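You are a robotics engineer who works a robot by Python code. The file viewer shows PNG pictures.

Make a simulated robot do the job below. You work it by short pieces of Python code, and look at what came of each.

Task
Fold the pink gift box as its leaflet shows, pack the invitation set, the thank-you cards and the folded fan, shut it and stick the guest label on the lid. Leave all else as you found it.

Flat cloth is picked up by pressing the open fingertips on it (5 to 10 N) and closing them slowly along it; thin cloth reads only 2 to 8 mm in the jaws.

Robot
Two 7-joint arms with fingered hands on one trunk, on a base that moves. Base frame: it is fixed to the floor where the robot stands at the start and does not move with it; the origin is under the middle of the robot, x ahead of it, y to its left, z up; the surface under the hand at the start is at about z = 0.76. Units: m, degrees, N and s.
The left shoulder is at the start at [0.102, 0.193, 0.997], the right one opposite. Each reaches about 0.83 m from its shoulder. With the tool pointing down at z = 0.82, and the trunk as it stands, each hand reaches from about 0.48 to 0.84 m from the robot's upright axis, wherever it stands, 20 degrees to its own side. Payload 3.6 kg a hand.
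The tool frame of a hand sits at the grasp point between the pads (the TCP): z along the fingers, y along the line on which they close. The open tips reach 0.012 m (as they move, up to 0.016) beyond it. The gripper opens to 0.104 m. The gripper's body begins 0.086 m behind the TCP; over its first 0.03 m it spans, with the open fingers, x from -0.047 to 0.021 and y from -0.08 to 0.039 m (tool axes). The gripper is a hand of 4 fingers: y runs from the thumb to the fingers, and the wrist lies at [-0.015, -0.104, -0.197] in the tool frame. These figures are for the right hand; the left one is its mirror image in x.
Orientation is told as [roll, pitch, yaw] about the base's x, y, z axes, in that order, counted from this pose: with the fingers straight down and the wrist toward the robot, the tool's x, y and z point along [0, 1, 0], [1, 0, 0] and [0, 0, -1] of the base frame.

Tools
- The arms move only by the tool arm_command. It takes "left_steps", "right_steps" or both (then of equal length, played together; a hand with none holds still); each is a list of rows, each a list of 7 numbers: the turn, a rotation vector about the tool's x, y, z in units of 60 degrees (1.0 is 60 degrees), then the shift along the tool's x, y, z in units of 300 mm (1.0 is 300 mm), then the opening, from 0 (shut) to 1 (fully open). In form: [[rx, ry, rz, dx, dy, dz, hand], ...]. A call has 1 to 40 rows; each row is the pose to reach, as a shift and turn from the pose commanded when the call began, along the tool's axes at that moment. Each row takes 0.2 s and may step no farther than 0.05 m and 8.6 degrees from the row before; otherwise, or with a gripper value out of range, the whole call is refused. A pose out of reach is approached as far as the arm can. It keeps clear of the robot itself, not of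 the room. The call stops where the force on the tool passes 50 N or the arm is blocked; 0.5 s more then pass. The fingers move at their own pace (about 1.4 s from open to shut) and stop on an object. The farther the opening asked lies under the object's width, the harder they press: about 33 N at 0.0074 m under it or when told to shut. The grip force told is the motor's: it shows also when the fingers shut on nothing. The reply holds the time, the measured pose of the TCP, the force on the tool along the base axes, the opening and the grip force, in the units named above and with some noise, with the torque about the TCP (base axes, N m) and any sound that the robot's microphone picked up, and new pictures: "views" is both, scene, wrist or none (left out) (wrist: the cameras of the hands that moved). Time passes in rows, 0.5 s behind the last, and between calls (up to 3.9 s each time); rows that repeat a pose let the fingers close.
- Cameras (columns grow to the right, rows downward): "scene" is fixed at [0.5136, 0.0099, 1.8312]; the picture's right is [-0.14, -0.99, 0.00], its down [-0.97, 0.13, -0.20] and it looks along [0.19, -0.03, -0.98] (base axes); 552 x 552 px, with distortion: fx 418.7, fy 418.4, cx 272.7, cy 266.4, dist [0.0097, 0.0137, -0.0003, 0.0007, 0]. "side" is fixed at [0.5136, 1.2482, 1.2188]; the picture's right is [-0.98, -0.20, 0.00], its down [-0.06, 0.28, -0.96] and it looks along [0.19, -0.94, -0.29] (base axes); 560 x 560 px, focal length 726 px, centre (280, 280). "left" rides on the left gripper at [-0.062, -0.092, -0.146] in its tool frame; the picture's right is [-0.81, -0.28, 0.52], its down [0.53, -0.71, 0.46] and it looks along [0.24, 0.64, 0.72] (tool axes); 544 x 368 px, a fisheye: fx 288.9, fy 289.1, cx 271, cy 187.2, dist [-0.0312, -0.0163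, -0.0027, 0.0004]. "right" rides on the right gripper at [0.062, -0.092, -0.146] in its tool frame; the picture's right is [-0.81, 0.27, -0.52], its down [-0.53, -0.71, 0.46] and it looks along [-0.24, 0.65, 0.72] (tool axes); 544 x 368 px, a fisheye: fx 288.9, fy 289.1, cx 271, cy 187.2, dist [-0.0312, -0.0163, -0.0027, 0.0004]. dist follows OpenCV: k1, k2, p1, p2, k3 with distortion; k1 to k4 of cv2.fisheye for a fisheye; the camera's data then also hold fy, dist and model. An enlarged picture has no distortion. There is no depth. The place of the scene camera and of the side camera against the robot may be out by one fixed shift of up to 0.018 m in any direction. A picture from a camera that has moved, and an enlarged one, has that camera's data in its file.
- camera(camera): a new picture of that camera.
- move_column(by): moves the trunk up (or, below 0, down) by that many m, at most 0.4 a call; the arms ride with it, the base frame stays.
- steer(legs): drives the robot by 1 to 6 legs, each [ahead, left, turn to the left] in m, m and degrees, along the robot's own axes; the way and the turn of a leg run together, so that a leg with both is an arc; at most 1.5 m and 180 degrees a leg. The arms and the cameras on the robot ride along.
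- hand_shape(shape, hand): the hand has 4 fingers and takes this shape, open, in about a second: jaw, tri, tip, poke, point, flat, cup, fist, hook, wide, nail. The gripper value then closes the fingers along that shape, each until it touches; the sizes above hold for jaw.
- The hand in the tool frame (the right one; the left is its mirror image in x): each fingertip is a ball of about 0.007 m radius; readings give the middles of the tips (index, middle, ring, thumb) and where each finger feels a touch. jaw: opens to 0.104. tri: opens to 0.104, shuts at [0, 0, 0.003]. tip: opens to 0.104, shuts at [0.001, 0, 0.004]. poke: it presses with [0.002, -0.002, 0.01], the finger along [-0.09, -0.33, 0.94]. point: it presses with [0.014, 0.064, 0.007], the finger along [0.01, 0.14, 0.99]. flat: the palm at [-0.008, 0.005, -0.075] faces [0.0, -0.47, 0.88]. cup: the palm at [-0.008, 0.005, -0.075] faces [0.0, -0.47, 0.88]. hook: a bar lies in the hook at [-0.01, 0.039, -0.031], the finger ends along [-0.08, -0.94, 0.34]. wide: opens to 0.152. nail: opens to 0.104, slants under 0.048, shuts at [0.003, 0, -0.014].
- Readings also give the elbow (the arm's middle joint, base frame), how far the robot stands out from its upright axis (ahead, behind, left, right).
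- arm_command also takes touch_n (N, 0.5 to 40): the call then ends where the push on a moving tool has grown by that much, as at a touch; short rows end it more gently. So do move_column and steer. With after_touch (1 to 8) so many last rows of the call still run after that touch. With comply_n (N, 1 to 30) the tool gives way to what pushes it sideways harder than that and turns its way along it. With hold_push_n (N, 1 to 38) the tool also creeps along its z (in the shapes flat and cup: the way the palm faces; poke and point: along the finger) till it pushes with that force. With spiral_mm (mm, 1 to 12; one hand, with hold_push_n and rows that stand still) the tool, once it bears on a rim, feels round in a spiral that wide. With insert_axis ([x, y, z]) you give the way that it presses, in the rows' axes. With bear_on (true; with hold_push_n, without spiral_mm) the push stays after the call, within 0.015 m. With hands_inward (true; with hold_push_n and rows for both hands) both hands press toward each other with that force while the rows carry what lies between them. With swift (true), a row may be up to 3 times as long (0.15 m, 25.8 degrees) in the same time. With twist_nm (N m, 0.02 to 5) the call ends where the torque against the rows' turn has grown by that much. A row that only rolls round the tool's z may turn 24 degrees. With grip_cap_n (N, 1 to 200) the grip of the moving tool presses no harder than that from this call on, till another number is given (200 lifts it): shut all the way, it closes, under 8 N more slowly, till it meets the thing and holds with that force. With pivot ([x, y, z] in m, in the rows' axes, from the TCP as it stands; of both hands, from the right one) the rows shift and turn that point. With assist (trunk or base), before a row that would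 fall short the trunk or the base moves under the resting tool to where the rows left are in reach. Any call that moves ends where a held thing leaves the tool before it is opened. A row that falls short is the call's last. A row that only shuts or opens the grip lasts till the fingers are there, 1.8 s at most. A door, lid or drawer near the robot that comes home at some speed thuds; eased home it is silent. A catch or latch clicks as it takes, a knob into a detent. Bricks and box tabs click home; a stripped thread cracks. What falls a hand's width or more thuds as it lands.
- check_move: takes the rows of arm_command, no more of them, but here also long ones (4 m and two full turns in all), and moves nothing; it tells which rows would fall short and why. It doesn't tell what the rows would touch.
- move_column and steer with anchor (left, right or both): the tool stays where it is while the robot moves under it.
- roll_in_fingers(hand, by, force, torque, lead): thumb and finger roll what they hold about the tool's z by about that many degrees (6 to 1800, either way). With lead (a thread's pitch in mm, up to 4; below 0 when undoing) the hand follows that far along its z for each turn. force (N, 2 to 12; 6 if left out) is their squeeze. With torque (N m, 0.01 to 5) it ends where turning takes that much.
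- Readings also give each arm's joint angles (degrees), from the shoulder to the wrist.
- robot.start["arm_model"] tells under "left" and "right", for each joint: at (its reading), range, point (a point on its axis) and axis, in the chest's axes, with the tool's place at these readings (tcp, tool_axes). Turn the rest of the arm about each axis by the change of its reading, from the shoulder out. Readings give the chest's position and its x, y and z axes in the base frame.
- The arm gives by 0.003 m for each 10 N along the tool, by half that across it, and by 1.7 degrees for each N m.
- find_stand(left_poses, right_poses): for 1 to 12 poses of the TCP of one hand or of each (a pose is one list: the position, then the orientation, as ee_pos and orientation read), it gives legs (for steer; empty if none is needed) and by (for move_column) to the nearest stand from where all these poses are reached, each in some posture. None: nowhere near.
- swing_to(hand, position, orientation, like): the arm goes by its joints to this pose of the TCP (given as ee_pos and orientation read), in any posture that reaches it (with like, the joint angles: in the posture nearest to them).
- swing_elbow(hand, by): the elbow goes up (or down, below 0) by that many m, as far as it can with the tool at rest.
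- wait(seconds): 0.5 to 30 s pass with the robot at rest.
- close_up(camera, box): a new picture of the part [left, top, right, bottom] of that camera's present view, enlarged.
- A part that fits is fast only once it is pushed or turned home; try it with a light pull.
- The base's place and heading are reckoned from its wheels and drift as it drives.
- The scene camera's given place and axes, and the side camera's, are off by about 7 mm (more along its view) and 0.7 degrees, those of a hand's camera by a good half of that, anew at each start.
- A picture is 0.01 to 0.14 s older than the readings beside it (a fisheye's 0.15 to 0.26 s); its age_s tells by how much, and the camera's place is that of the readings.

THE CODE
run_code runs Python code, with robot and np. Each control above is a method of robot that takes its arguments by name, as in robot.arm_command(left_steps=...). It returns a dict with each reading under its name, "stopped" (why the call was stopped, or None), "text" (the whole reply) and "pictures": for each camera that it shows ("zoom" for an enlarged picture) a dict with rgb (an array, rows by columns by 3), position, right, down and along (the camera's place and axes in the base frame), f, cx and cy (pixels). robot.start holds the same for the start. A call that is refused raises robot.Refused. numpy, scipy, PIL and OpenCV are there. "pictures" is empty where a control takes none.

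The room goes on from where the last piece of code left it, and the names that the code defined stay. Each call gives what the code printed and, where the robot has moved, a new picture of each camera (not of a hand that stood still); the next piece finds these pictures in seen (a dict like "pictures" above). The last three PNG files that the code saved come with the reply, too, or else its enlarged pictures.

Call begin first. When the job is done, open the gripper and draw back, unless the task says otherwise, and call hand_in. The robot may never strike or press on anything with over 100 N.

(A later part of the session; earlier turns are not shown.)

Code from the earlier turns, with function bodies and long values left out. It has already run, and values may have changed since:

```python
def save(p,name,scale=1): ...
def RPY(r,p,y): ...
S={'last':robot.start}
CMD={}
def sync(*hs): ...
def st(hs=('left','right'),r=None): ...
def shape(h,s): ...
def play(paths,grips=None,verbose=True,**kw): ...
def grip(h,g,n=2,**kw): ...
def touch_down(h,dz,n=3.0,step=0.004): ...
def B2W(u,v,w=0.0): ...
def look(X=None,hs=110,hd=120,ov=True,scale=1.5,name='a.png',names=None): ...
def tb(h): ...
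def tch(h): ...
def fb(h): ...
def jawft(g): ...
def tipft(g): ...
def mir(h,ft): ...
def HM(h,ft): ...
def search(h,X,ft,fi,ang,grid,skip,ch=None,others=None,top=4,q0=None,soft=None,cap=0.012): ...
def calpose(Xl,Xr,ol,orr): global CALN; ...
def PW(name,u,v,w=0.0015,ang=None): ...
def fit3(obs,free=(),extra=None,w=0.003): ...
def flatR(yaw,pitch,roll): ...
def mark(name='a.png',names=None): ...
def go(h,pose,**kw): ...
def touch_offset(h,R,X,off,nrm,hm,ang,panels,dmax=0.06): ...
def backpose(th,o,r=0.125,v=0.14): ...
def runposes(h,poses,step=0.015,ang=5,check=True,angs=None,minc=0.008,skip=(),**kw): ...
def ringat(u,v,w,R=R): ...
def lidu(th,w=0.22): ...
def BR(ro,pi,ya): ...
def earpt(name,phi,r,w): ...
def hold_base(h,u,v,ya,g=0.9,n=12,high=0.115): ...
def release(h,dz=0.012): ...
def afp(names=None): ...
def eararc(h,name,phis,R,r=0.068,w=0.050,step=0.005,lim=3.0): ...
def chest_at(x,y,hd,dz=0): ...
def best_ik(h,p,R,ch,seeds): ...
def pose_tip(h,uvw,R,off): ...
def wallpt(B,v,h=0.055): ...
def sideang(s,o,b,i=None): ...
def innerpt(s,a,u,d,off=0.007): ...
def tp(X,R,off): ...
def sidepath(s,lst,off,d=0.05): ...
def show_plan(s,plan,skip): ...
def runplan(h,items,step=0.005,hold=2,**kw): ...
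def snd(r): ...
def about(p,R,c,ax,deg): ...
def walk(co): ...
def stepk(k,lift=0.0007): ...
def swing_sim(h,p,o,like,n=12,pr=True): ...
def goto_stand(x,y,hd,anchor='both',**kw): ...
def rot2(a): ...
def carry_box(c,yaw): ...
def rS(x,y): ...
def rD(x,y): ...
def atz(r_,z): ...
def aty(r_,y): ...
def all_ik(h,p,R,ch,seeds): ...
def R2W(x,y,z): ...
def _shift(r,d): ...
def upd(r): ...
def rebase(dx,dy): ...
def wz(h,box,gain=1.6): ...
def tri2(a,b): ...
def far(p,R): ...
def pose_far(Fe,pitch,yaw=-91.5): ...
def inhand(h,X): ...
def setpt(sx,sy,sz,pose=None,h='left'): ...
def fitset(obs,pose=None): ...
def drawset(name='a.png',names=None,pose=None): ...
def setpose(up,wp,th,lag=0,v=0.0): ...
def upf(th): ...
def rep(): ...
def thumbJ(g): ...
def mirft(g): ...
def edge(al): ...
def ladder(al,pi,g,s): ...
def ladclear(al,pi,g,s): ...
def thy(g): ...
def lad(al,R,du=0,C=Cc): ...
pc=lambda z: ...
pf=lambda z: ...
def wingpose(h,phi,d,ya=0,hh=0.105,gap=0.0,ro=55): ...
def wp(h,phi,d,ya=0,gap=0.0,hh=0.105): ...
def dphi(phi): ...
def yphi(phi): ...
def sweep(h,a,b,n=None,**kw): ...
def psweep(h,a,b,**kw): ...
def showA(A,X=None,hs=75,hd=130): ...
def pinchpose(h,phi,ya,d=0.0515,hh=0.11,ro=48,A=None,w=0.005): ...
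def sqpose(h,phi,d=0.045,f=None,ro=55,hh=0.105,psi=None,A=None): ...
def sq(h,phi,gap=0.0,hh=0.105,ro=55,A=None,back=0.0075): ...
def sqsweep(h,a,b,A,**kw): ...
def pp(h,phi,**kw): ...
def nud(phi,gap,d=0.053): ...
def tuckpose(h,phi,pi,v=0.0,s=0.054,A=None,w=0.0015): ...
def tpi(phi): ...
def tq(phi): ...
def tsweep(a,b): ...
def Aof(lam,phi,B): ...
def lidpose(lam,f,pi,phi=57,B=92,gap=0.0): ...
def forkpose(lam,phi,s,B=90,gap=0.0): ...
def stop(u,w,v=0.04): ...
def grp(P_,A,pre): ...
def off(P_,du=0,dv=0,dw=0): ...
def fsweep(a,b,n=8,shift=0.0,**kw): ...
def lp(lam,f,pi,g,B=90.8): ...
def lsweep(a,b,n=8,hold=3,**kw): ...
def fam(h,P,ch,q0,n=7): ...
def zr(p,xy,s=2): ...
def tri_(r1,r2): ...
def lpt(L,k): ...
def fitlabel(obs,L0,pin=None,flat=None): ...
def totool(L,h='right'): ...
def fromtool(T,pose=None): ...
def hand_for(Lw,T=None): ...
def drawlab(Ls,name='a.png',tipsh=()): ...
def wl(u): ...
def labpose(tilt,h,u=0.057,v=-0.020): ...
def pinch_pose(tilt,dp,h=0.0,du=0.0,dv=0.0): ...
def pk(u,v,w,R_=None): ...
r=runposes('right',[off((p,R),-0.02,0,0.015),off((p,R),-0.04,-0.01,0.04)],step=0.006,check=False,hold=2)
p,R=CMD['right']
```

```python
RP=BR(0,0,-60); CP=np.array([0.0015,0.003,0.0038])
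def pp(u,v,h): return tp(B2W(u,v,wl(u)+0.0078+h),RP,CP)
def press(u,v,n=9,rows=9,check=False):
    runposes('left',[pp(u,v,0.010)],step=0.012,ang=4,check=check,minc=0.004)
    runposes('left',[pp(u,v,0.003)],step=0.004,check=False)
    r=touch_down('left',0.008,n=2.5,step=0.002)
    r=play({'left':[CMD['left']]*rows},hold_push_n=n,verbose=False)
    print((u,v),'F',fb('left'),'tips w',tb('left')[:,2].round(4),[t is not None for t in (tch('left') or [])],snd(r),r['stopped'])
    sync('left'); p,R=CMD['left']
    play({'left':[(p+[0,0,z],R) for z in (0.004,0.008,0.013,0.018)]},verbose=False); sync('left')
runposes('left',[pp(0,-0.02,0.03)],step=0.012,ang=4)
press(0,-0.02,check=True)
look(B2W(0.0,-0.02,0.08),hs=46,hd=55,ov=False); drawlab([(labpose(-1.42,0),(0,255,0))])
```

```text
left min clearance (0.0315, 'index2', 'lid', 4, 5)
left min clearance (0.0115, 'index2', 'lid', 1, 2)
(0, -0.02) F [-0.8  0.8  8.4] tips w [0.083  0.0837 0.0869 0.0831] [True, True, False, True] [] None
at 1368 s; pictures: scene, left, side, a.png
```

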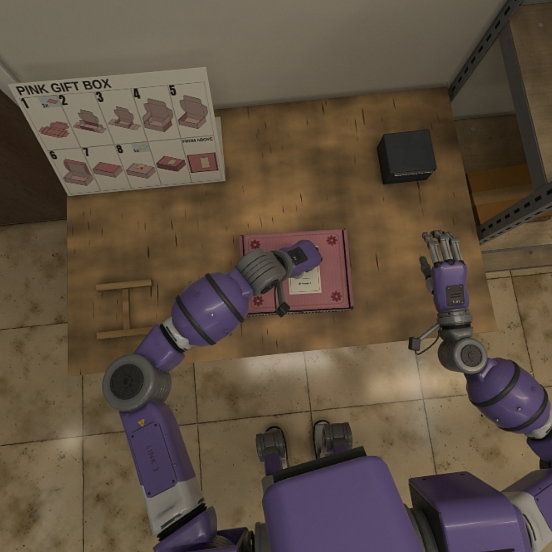

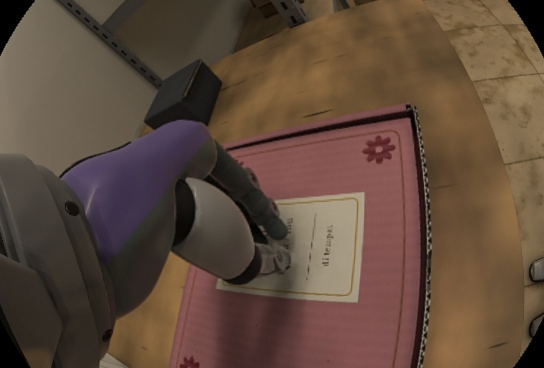

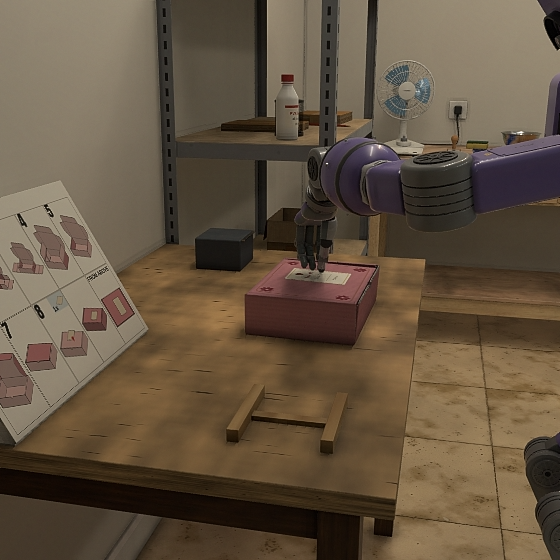

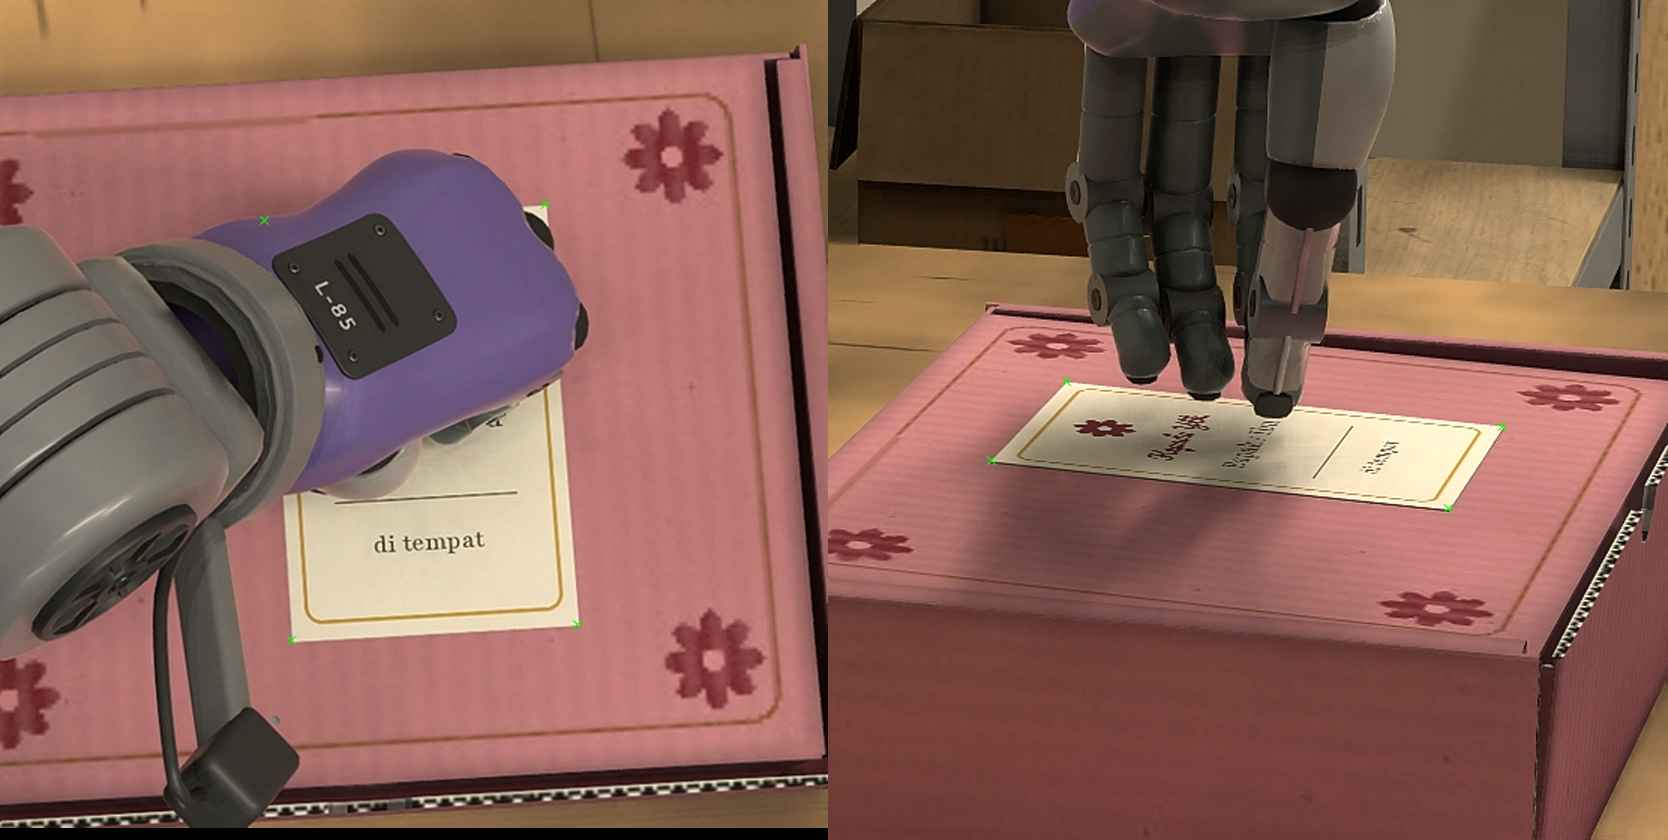

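```python
k=0
for u in (-0.041,-0.014,0.014,0.040):
    for v in ((0.003,-0.02,-0.043) if k%2==0 else (-0.043,-0.02,0.003)):
        press(u,v,n=10,rows=9)
    k+=1
p,R=CMD['left']
runposes('left',[off((p,R),0,0,0.04),off((p,R),0.0,0.16,0.10)],step=0.015)
look(B2W(0.0,-0.0,0.06),hs=66,hd=85,ov=False); drawlab([(labpose(-1.42,0),(0,255,0))])
```

```text
(-0.041, 0.003) F [-0.2  0.2  8.8] tips w [0.0818 0.0812 0.0841 0.0827] [True, True, False, True] [] None
(-0.041, -0.02) F [-0.6  0.8  9. ] tips w [0.0805 0.0803 0.0849 0.0806] [True, True, False, True] [] None
(-0.041, -0.043) F [-0.   1.   9.2] tips w [0.081  0.0814 0.0854 0.0813] [True, True, False, True] [] None
(-0.014, -0.043) F [-0.9  1.1  9.2] tips w [0.0828 0.0821 0.0865 0.0833] [True, True, False, True] [] None
(-0.014, -0.02) F [-1.2  1.3  9.4] tips w [0.0825 0.0823 0.086  0.0834] [True, True, False, True] [] None
(-0.014, 0.003) F [0.3 0.6 8.8] tips w [0.0824 0.0832 0.0862 0.0847] [True, True, False, True] [] None
(0.014, 0.003) F [-1.   1.1  9.2] tips w [0.0822 0.0832 0.0872 0.0839] [True, True, False, True] [] None
(0.014, -0.02) F [-0.4  0.9  9. ] tips w [0.0809 0.0816 0.0858 0.0827] [True, False, False, True] [] None
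(0.014, -0.043) F [-0.5  0.6  9.3] tips w [0.0845 0.0837 0.0878 0.0849] [False, True, False, True] [] None
(0.04, -0.043) F [-0.9  1.4  9.1] tips w [0.0837 0.0824 0.0871 0.0841] [False, True, False, True] [] None
(0.04, -0.02) F [-0.9  1.5  9.3] tips w [0.0847 0.0853 0.0882 0.0851] [False, True, False, True] [] None
(0.04, 0.003) F [-1.3  0.8  8.7] tips w [0.0838 0.0843 0.087  0.0841] [True, True, False, True] [] None
left min clearance (0.0279, 'index2', 'lid', 0, 15)
at 1446 s; pictures: scene, left, side, a.png
```

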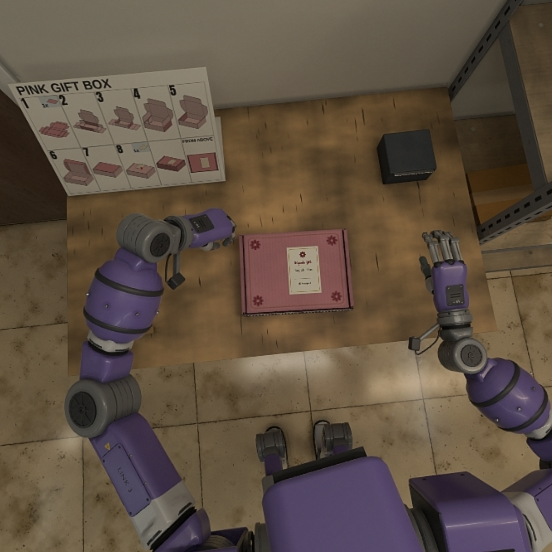

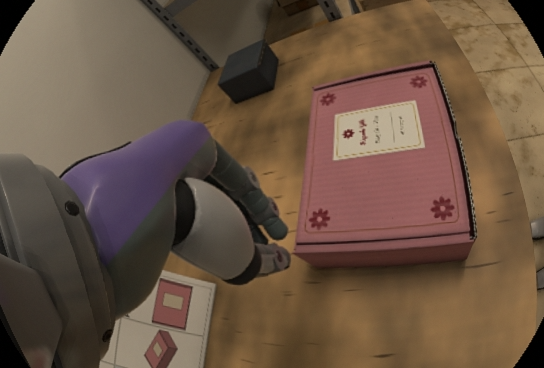

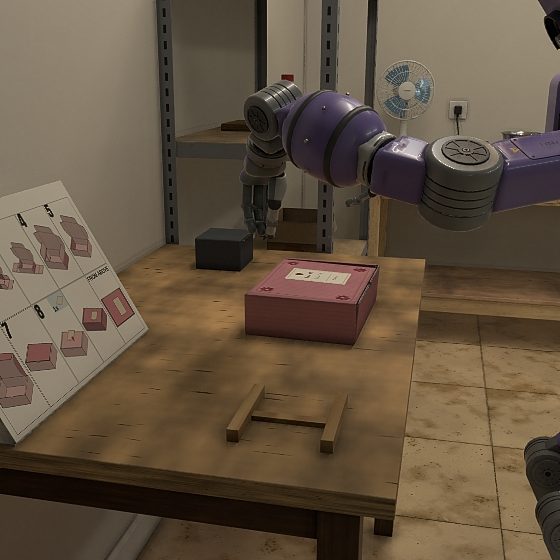

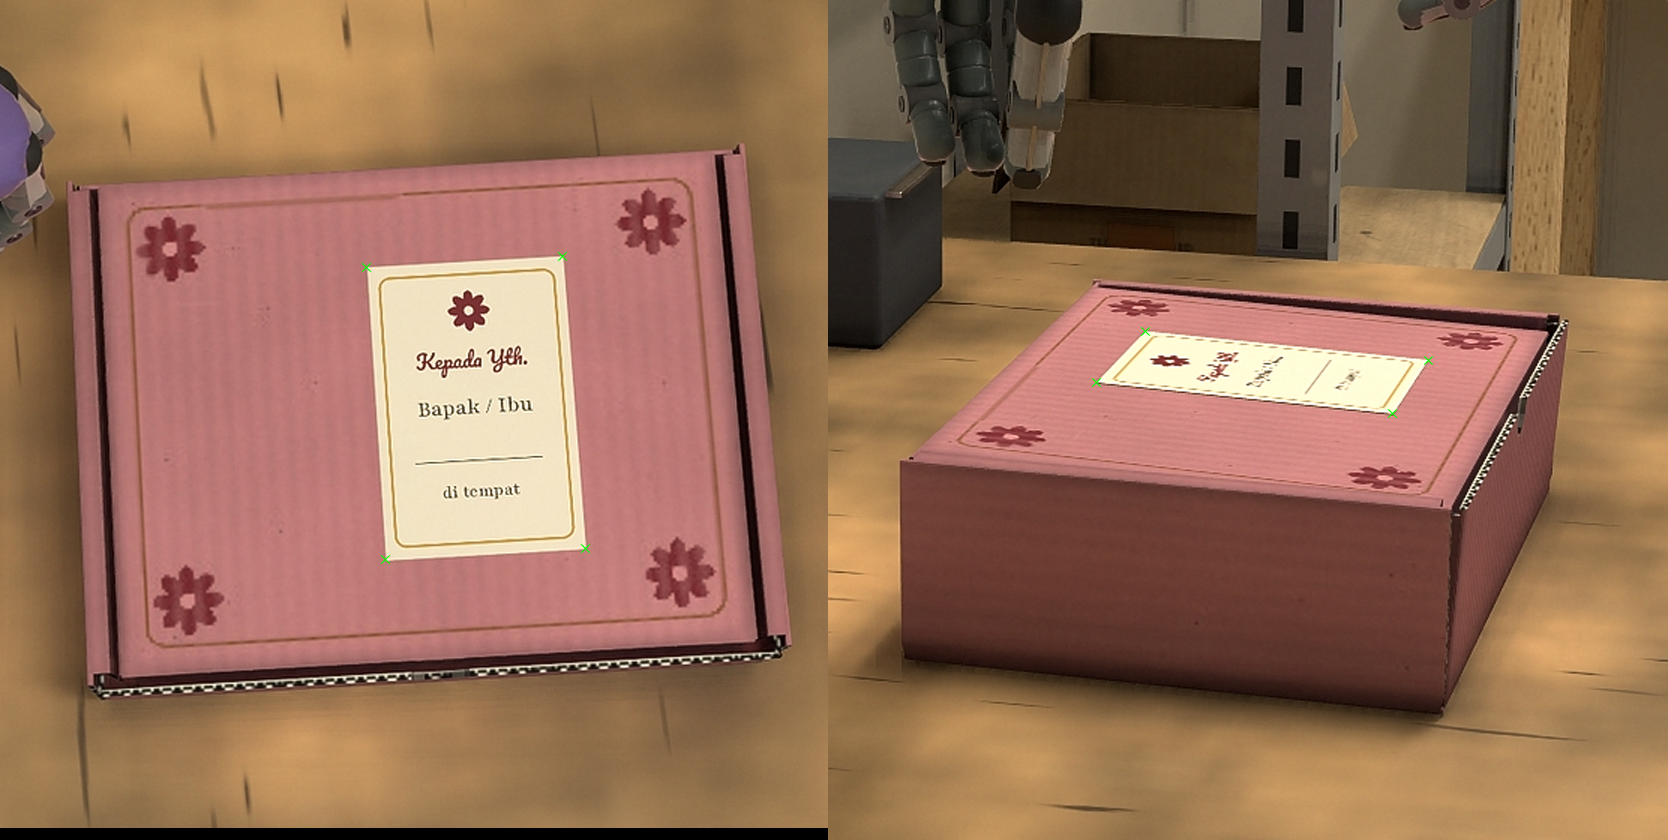

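```python
runposes('left',[pp(0,-0.02,0.05)],step=0.02)
press(0,-0.02,n=14,rows=12)
runposes('left',[pp(0,-0.025,0.010)],check=False); runposes('left',[pp(0,-0.025,0.003)],step=0.004,check=False)
r=touch_down('left',0.008,n=2.5,step=0.002)
r=play({'left':[CMD['left']]*5},hold_push_n=4,verbose=False); print(fb('left'),tb('left')[3].round(4))
sync('left'); P=CMD['left']
r=play({'left':[off(P,0,0.001*k,0) for k in range(1,11)]+[off(P,0,0.010,0)]*2},hold_push_n=4,verbose=False); print(fb('left'),tb('left')[3].round(4),snd(r))
sync('left'); p,R=CMD['left']
play({'left':[(p+[0,0,z],R) for z in (0.004,0.008,0.013,0.018)]},verbose=False); sync('left'); p,R=CMD['left']
runposes('left',[off((p,R),0,0,0.04),off((p,R),0.0,0.20,0.11)],step=0.015)
look(B2W(0.0,-0.0,0.06),hs=66,hd=85,ov=False); drawlab([(labpose(-1.42,0),(0,255,0))])
```

```text
left min clearance (0.0522, 'index2', 'lid', 9, 10)
(0, -0.02) F [-1.   1.9 13.2] tips w [0.0827 0.0831 0.0865 0.0841] [True, True, False, True] [] None
[-0.4  0.2  3.4] [-0.0063 -0.0158  0.0836]
[-0.2 -1.3  4.2] [-0.005  -0.0069  0.0831] []
left min clearance (0.0304, 'middle2', 'lid', 0, 18)
at 1468 s; pictures: scene, left, side, a.png
```

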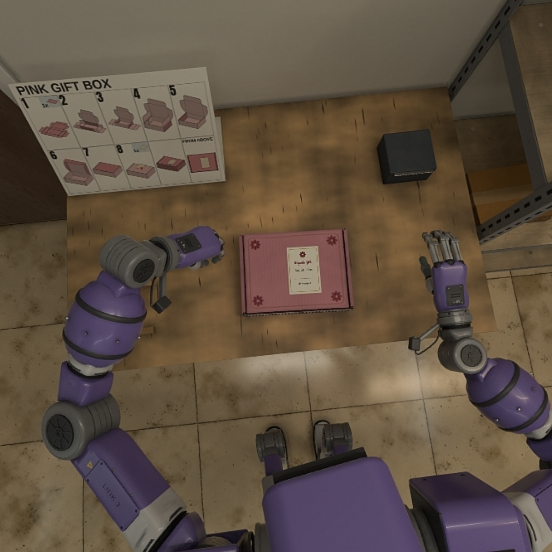

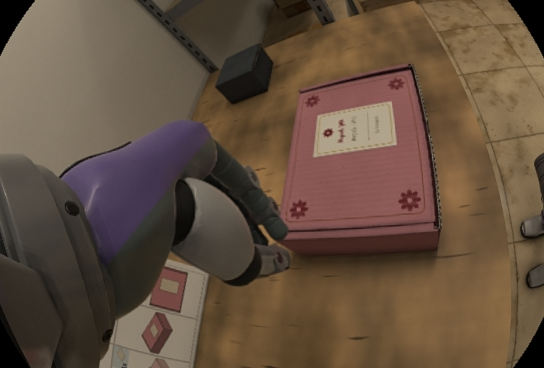

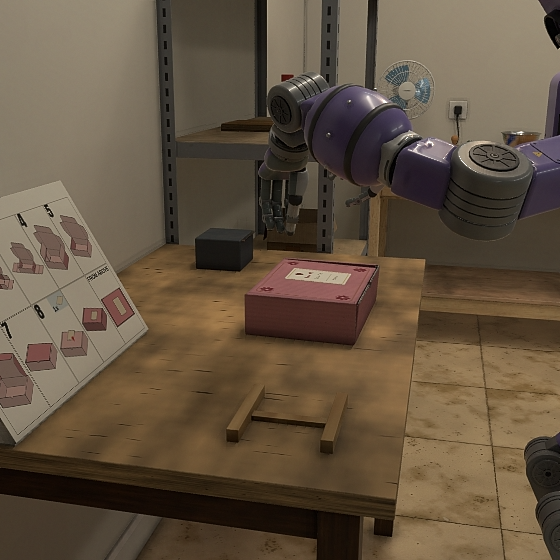

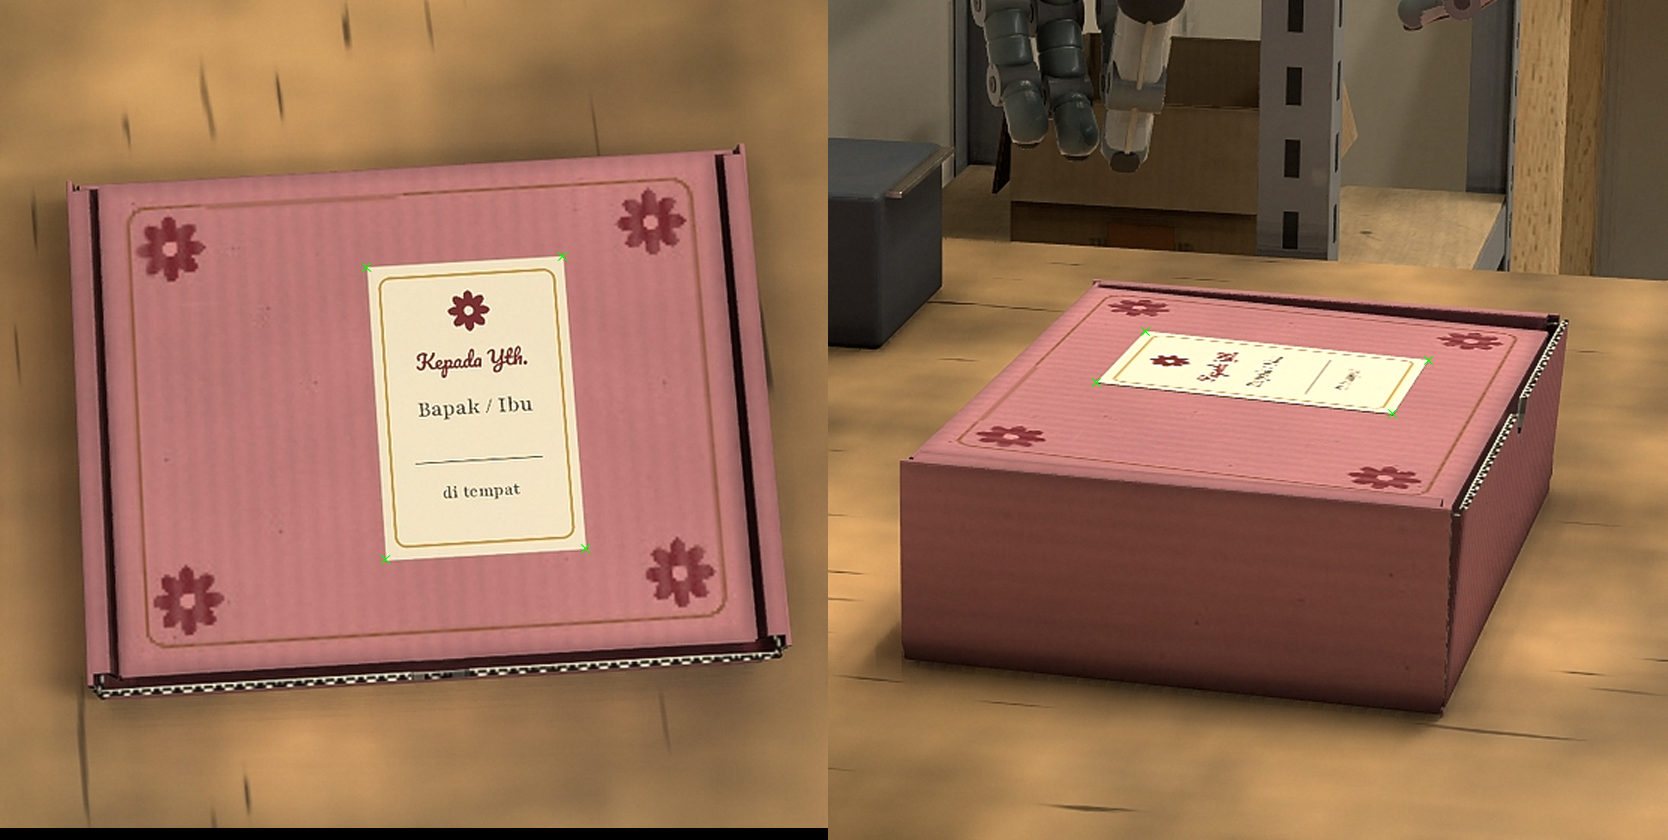

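```python
p,R=CMD['left']; runposes('left',[(np.array([0.66,0.24,1.02]),BR(0,-10,-30))],step=0.02,g=1.0)
p,R=CMD['right']; runposes('right',[(p+[0,0,0.07],R)],step=0.02,g=1.0,grip_cap_n=200)
r=goto_stand(-0.10,-0.04,0,anchor=None)
r=upd(robot.wait(seconds=20)); print(snd(r)); st(('left','right'))
now=robot.camera(camera='scene')['pictures']['scene']['rgb']; nows=robot.camera(camera='side')['pictures']['side']['rgb']
s0=robot.start['pictures']['scene']['rgb']; d0=robot.start['pictures']['side']['rgb']
save(np.hstack([s0,now,(0.5*s0+0.5*now)]),'b.png',1); save(np.hstack([d0,nows,(0.5*d0+0.5*nows)]),'c.png',1)
look(B2W(0.0,-0.0,0.06),hs=66,hd=85,ov=False); drawlab([(labpose(-1.42,0),(0,255,0))])
```

```text
left min clearance (0.1435, 'index2', 'bL', 0, 7)
right min clearance (0.1706, 'cam', 'oR', 0, 4)
None [np.float64(-0.0975), np.float64(-0.0409), -0.4] []
[]
left p [0.4478 0.2373 1.0187] o [0.2, -10.1, -35.1] F [-0.2, -0.8, -0.3] M [0.01, 0.02, -0.02] w 0.1017 gf 0.1 q [100.4, 73.1, -51.4, 105.5, 92.6, -62.5, -4.8]
right p [ 0.4602 -0.3321  1.0297] o [-0.3, -55.1, -0.2] F [-0.2, 0.7, 0.6] M [-0.02, -0.02, -0.01] w 0.0986 gf 0.0 q [50.3, 79.1, -28.5, 133.4, 164.0, 47.7, -89.0]
at 1493 s; pictures: scene, right, left, side, b.png, c.png, a.png
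```

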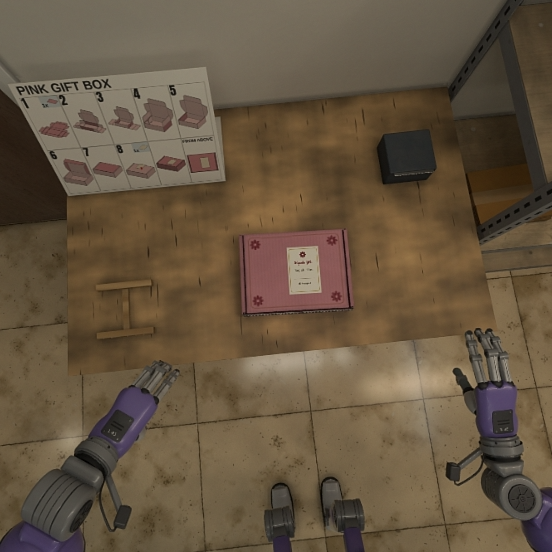

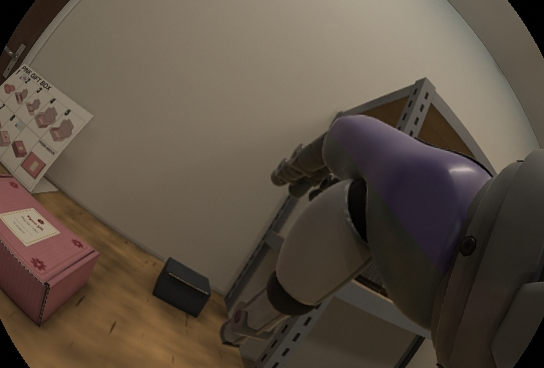

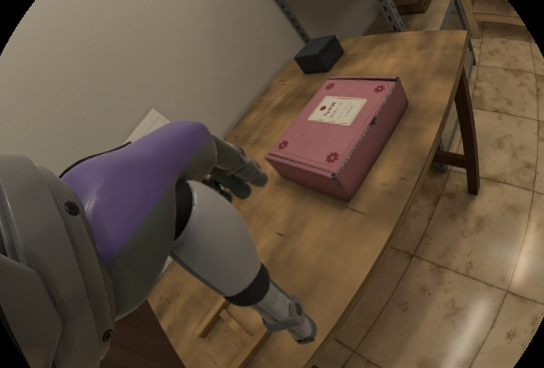

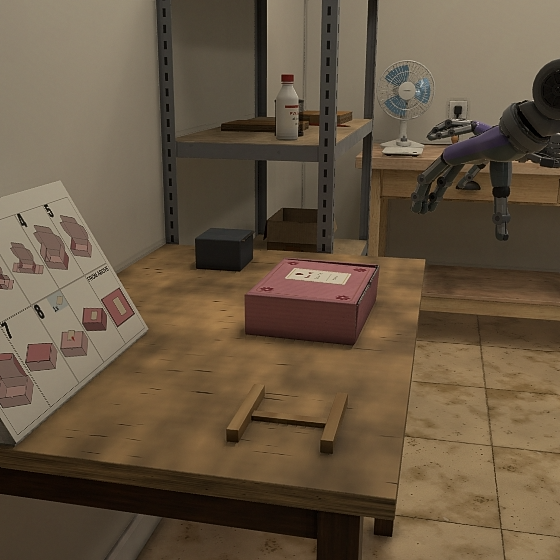

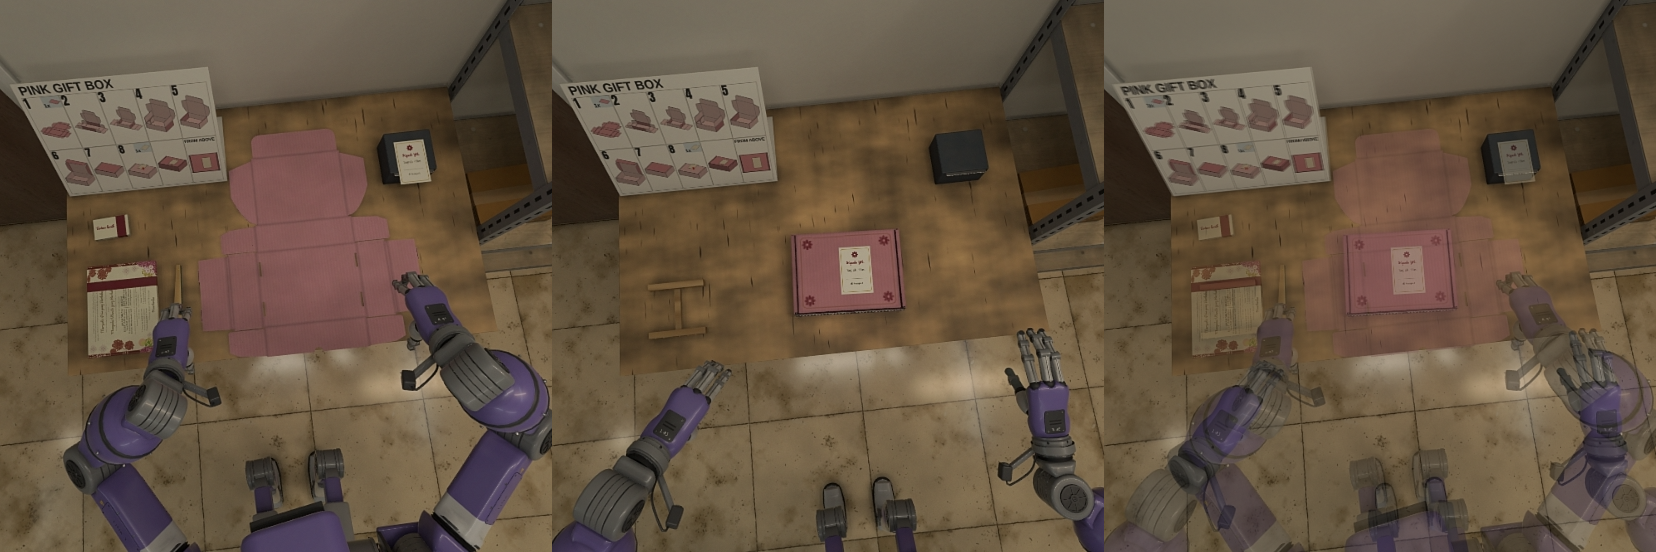

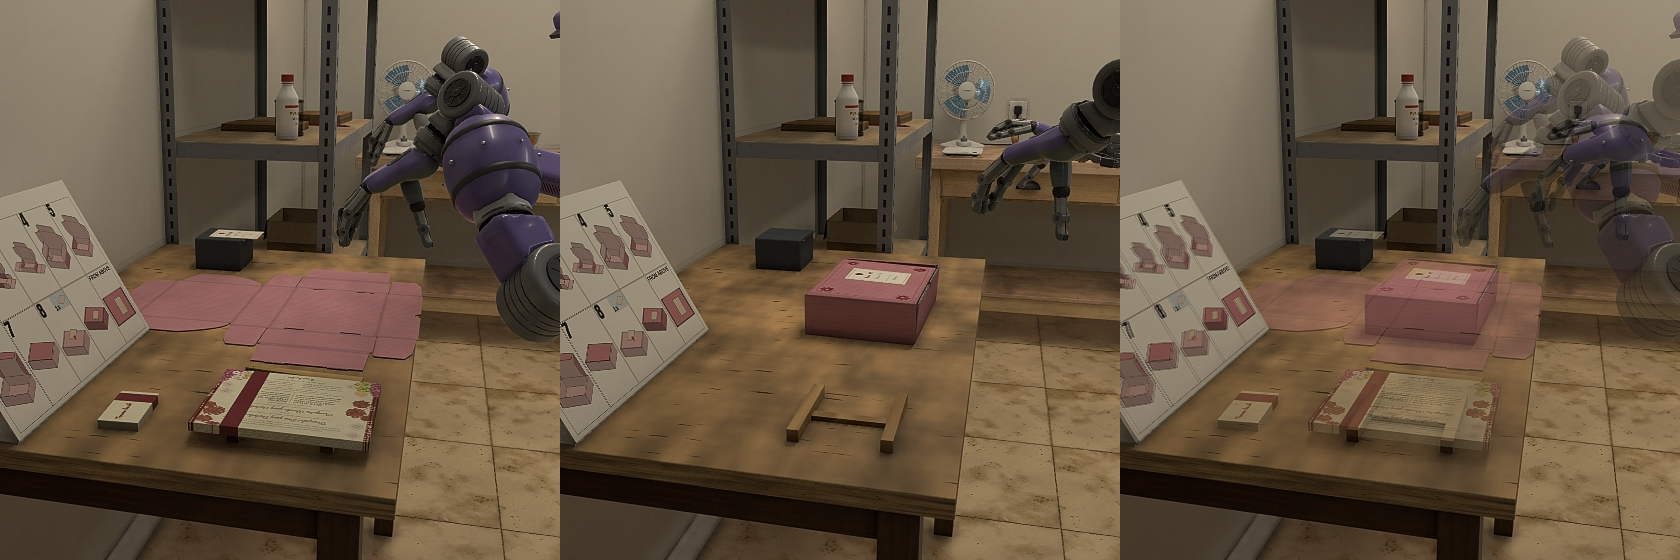

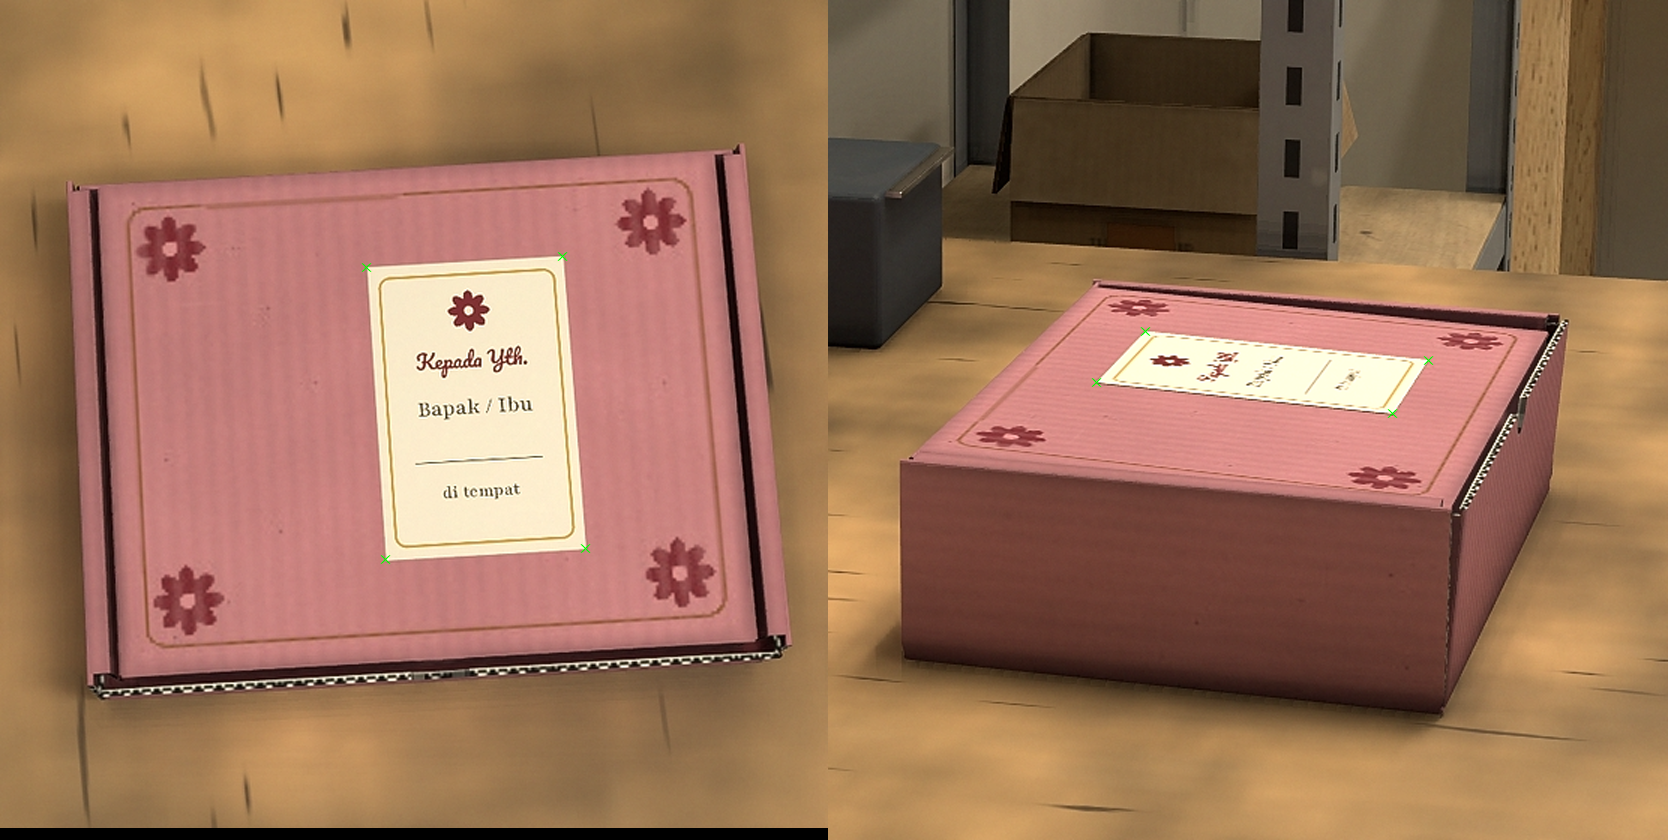

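Request:
hand_in()

```text
Handed in.
```

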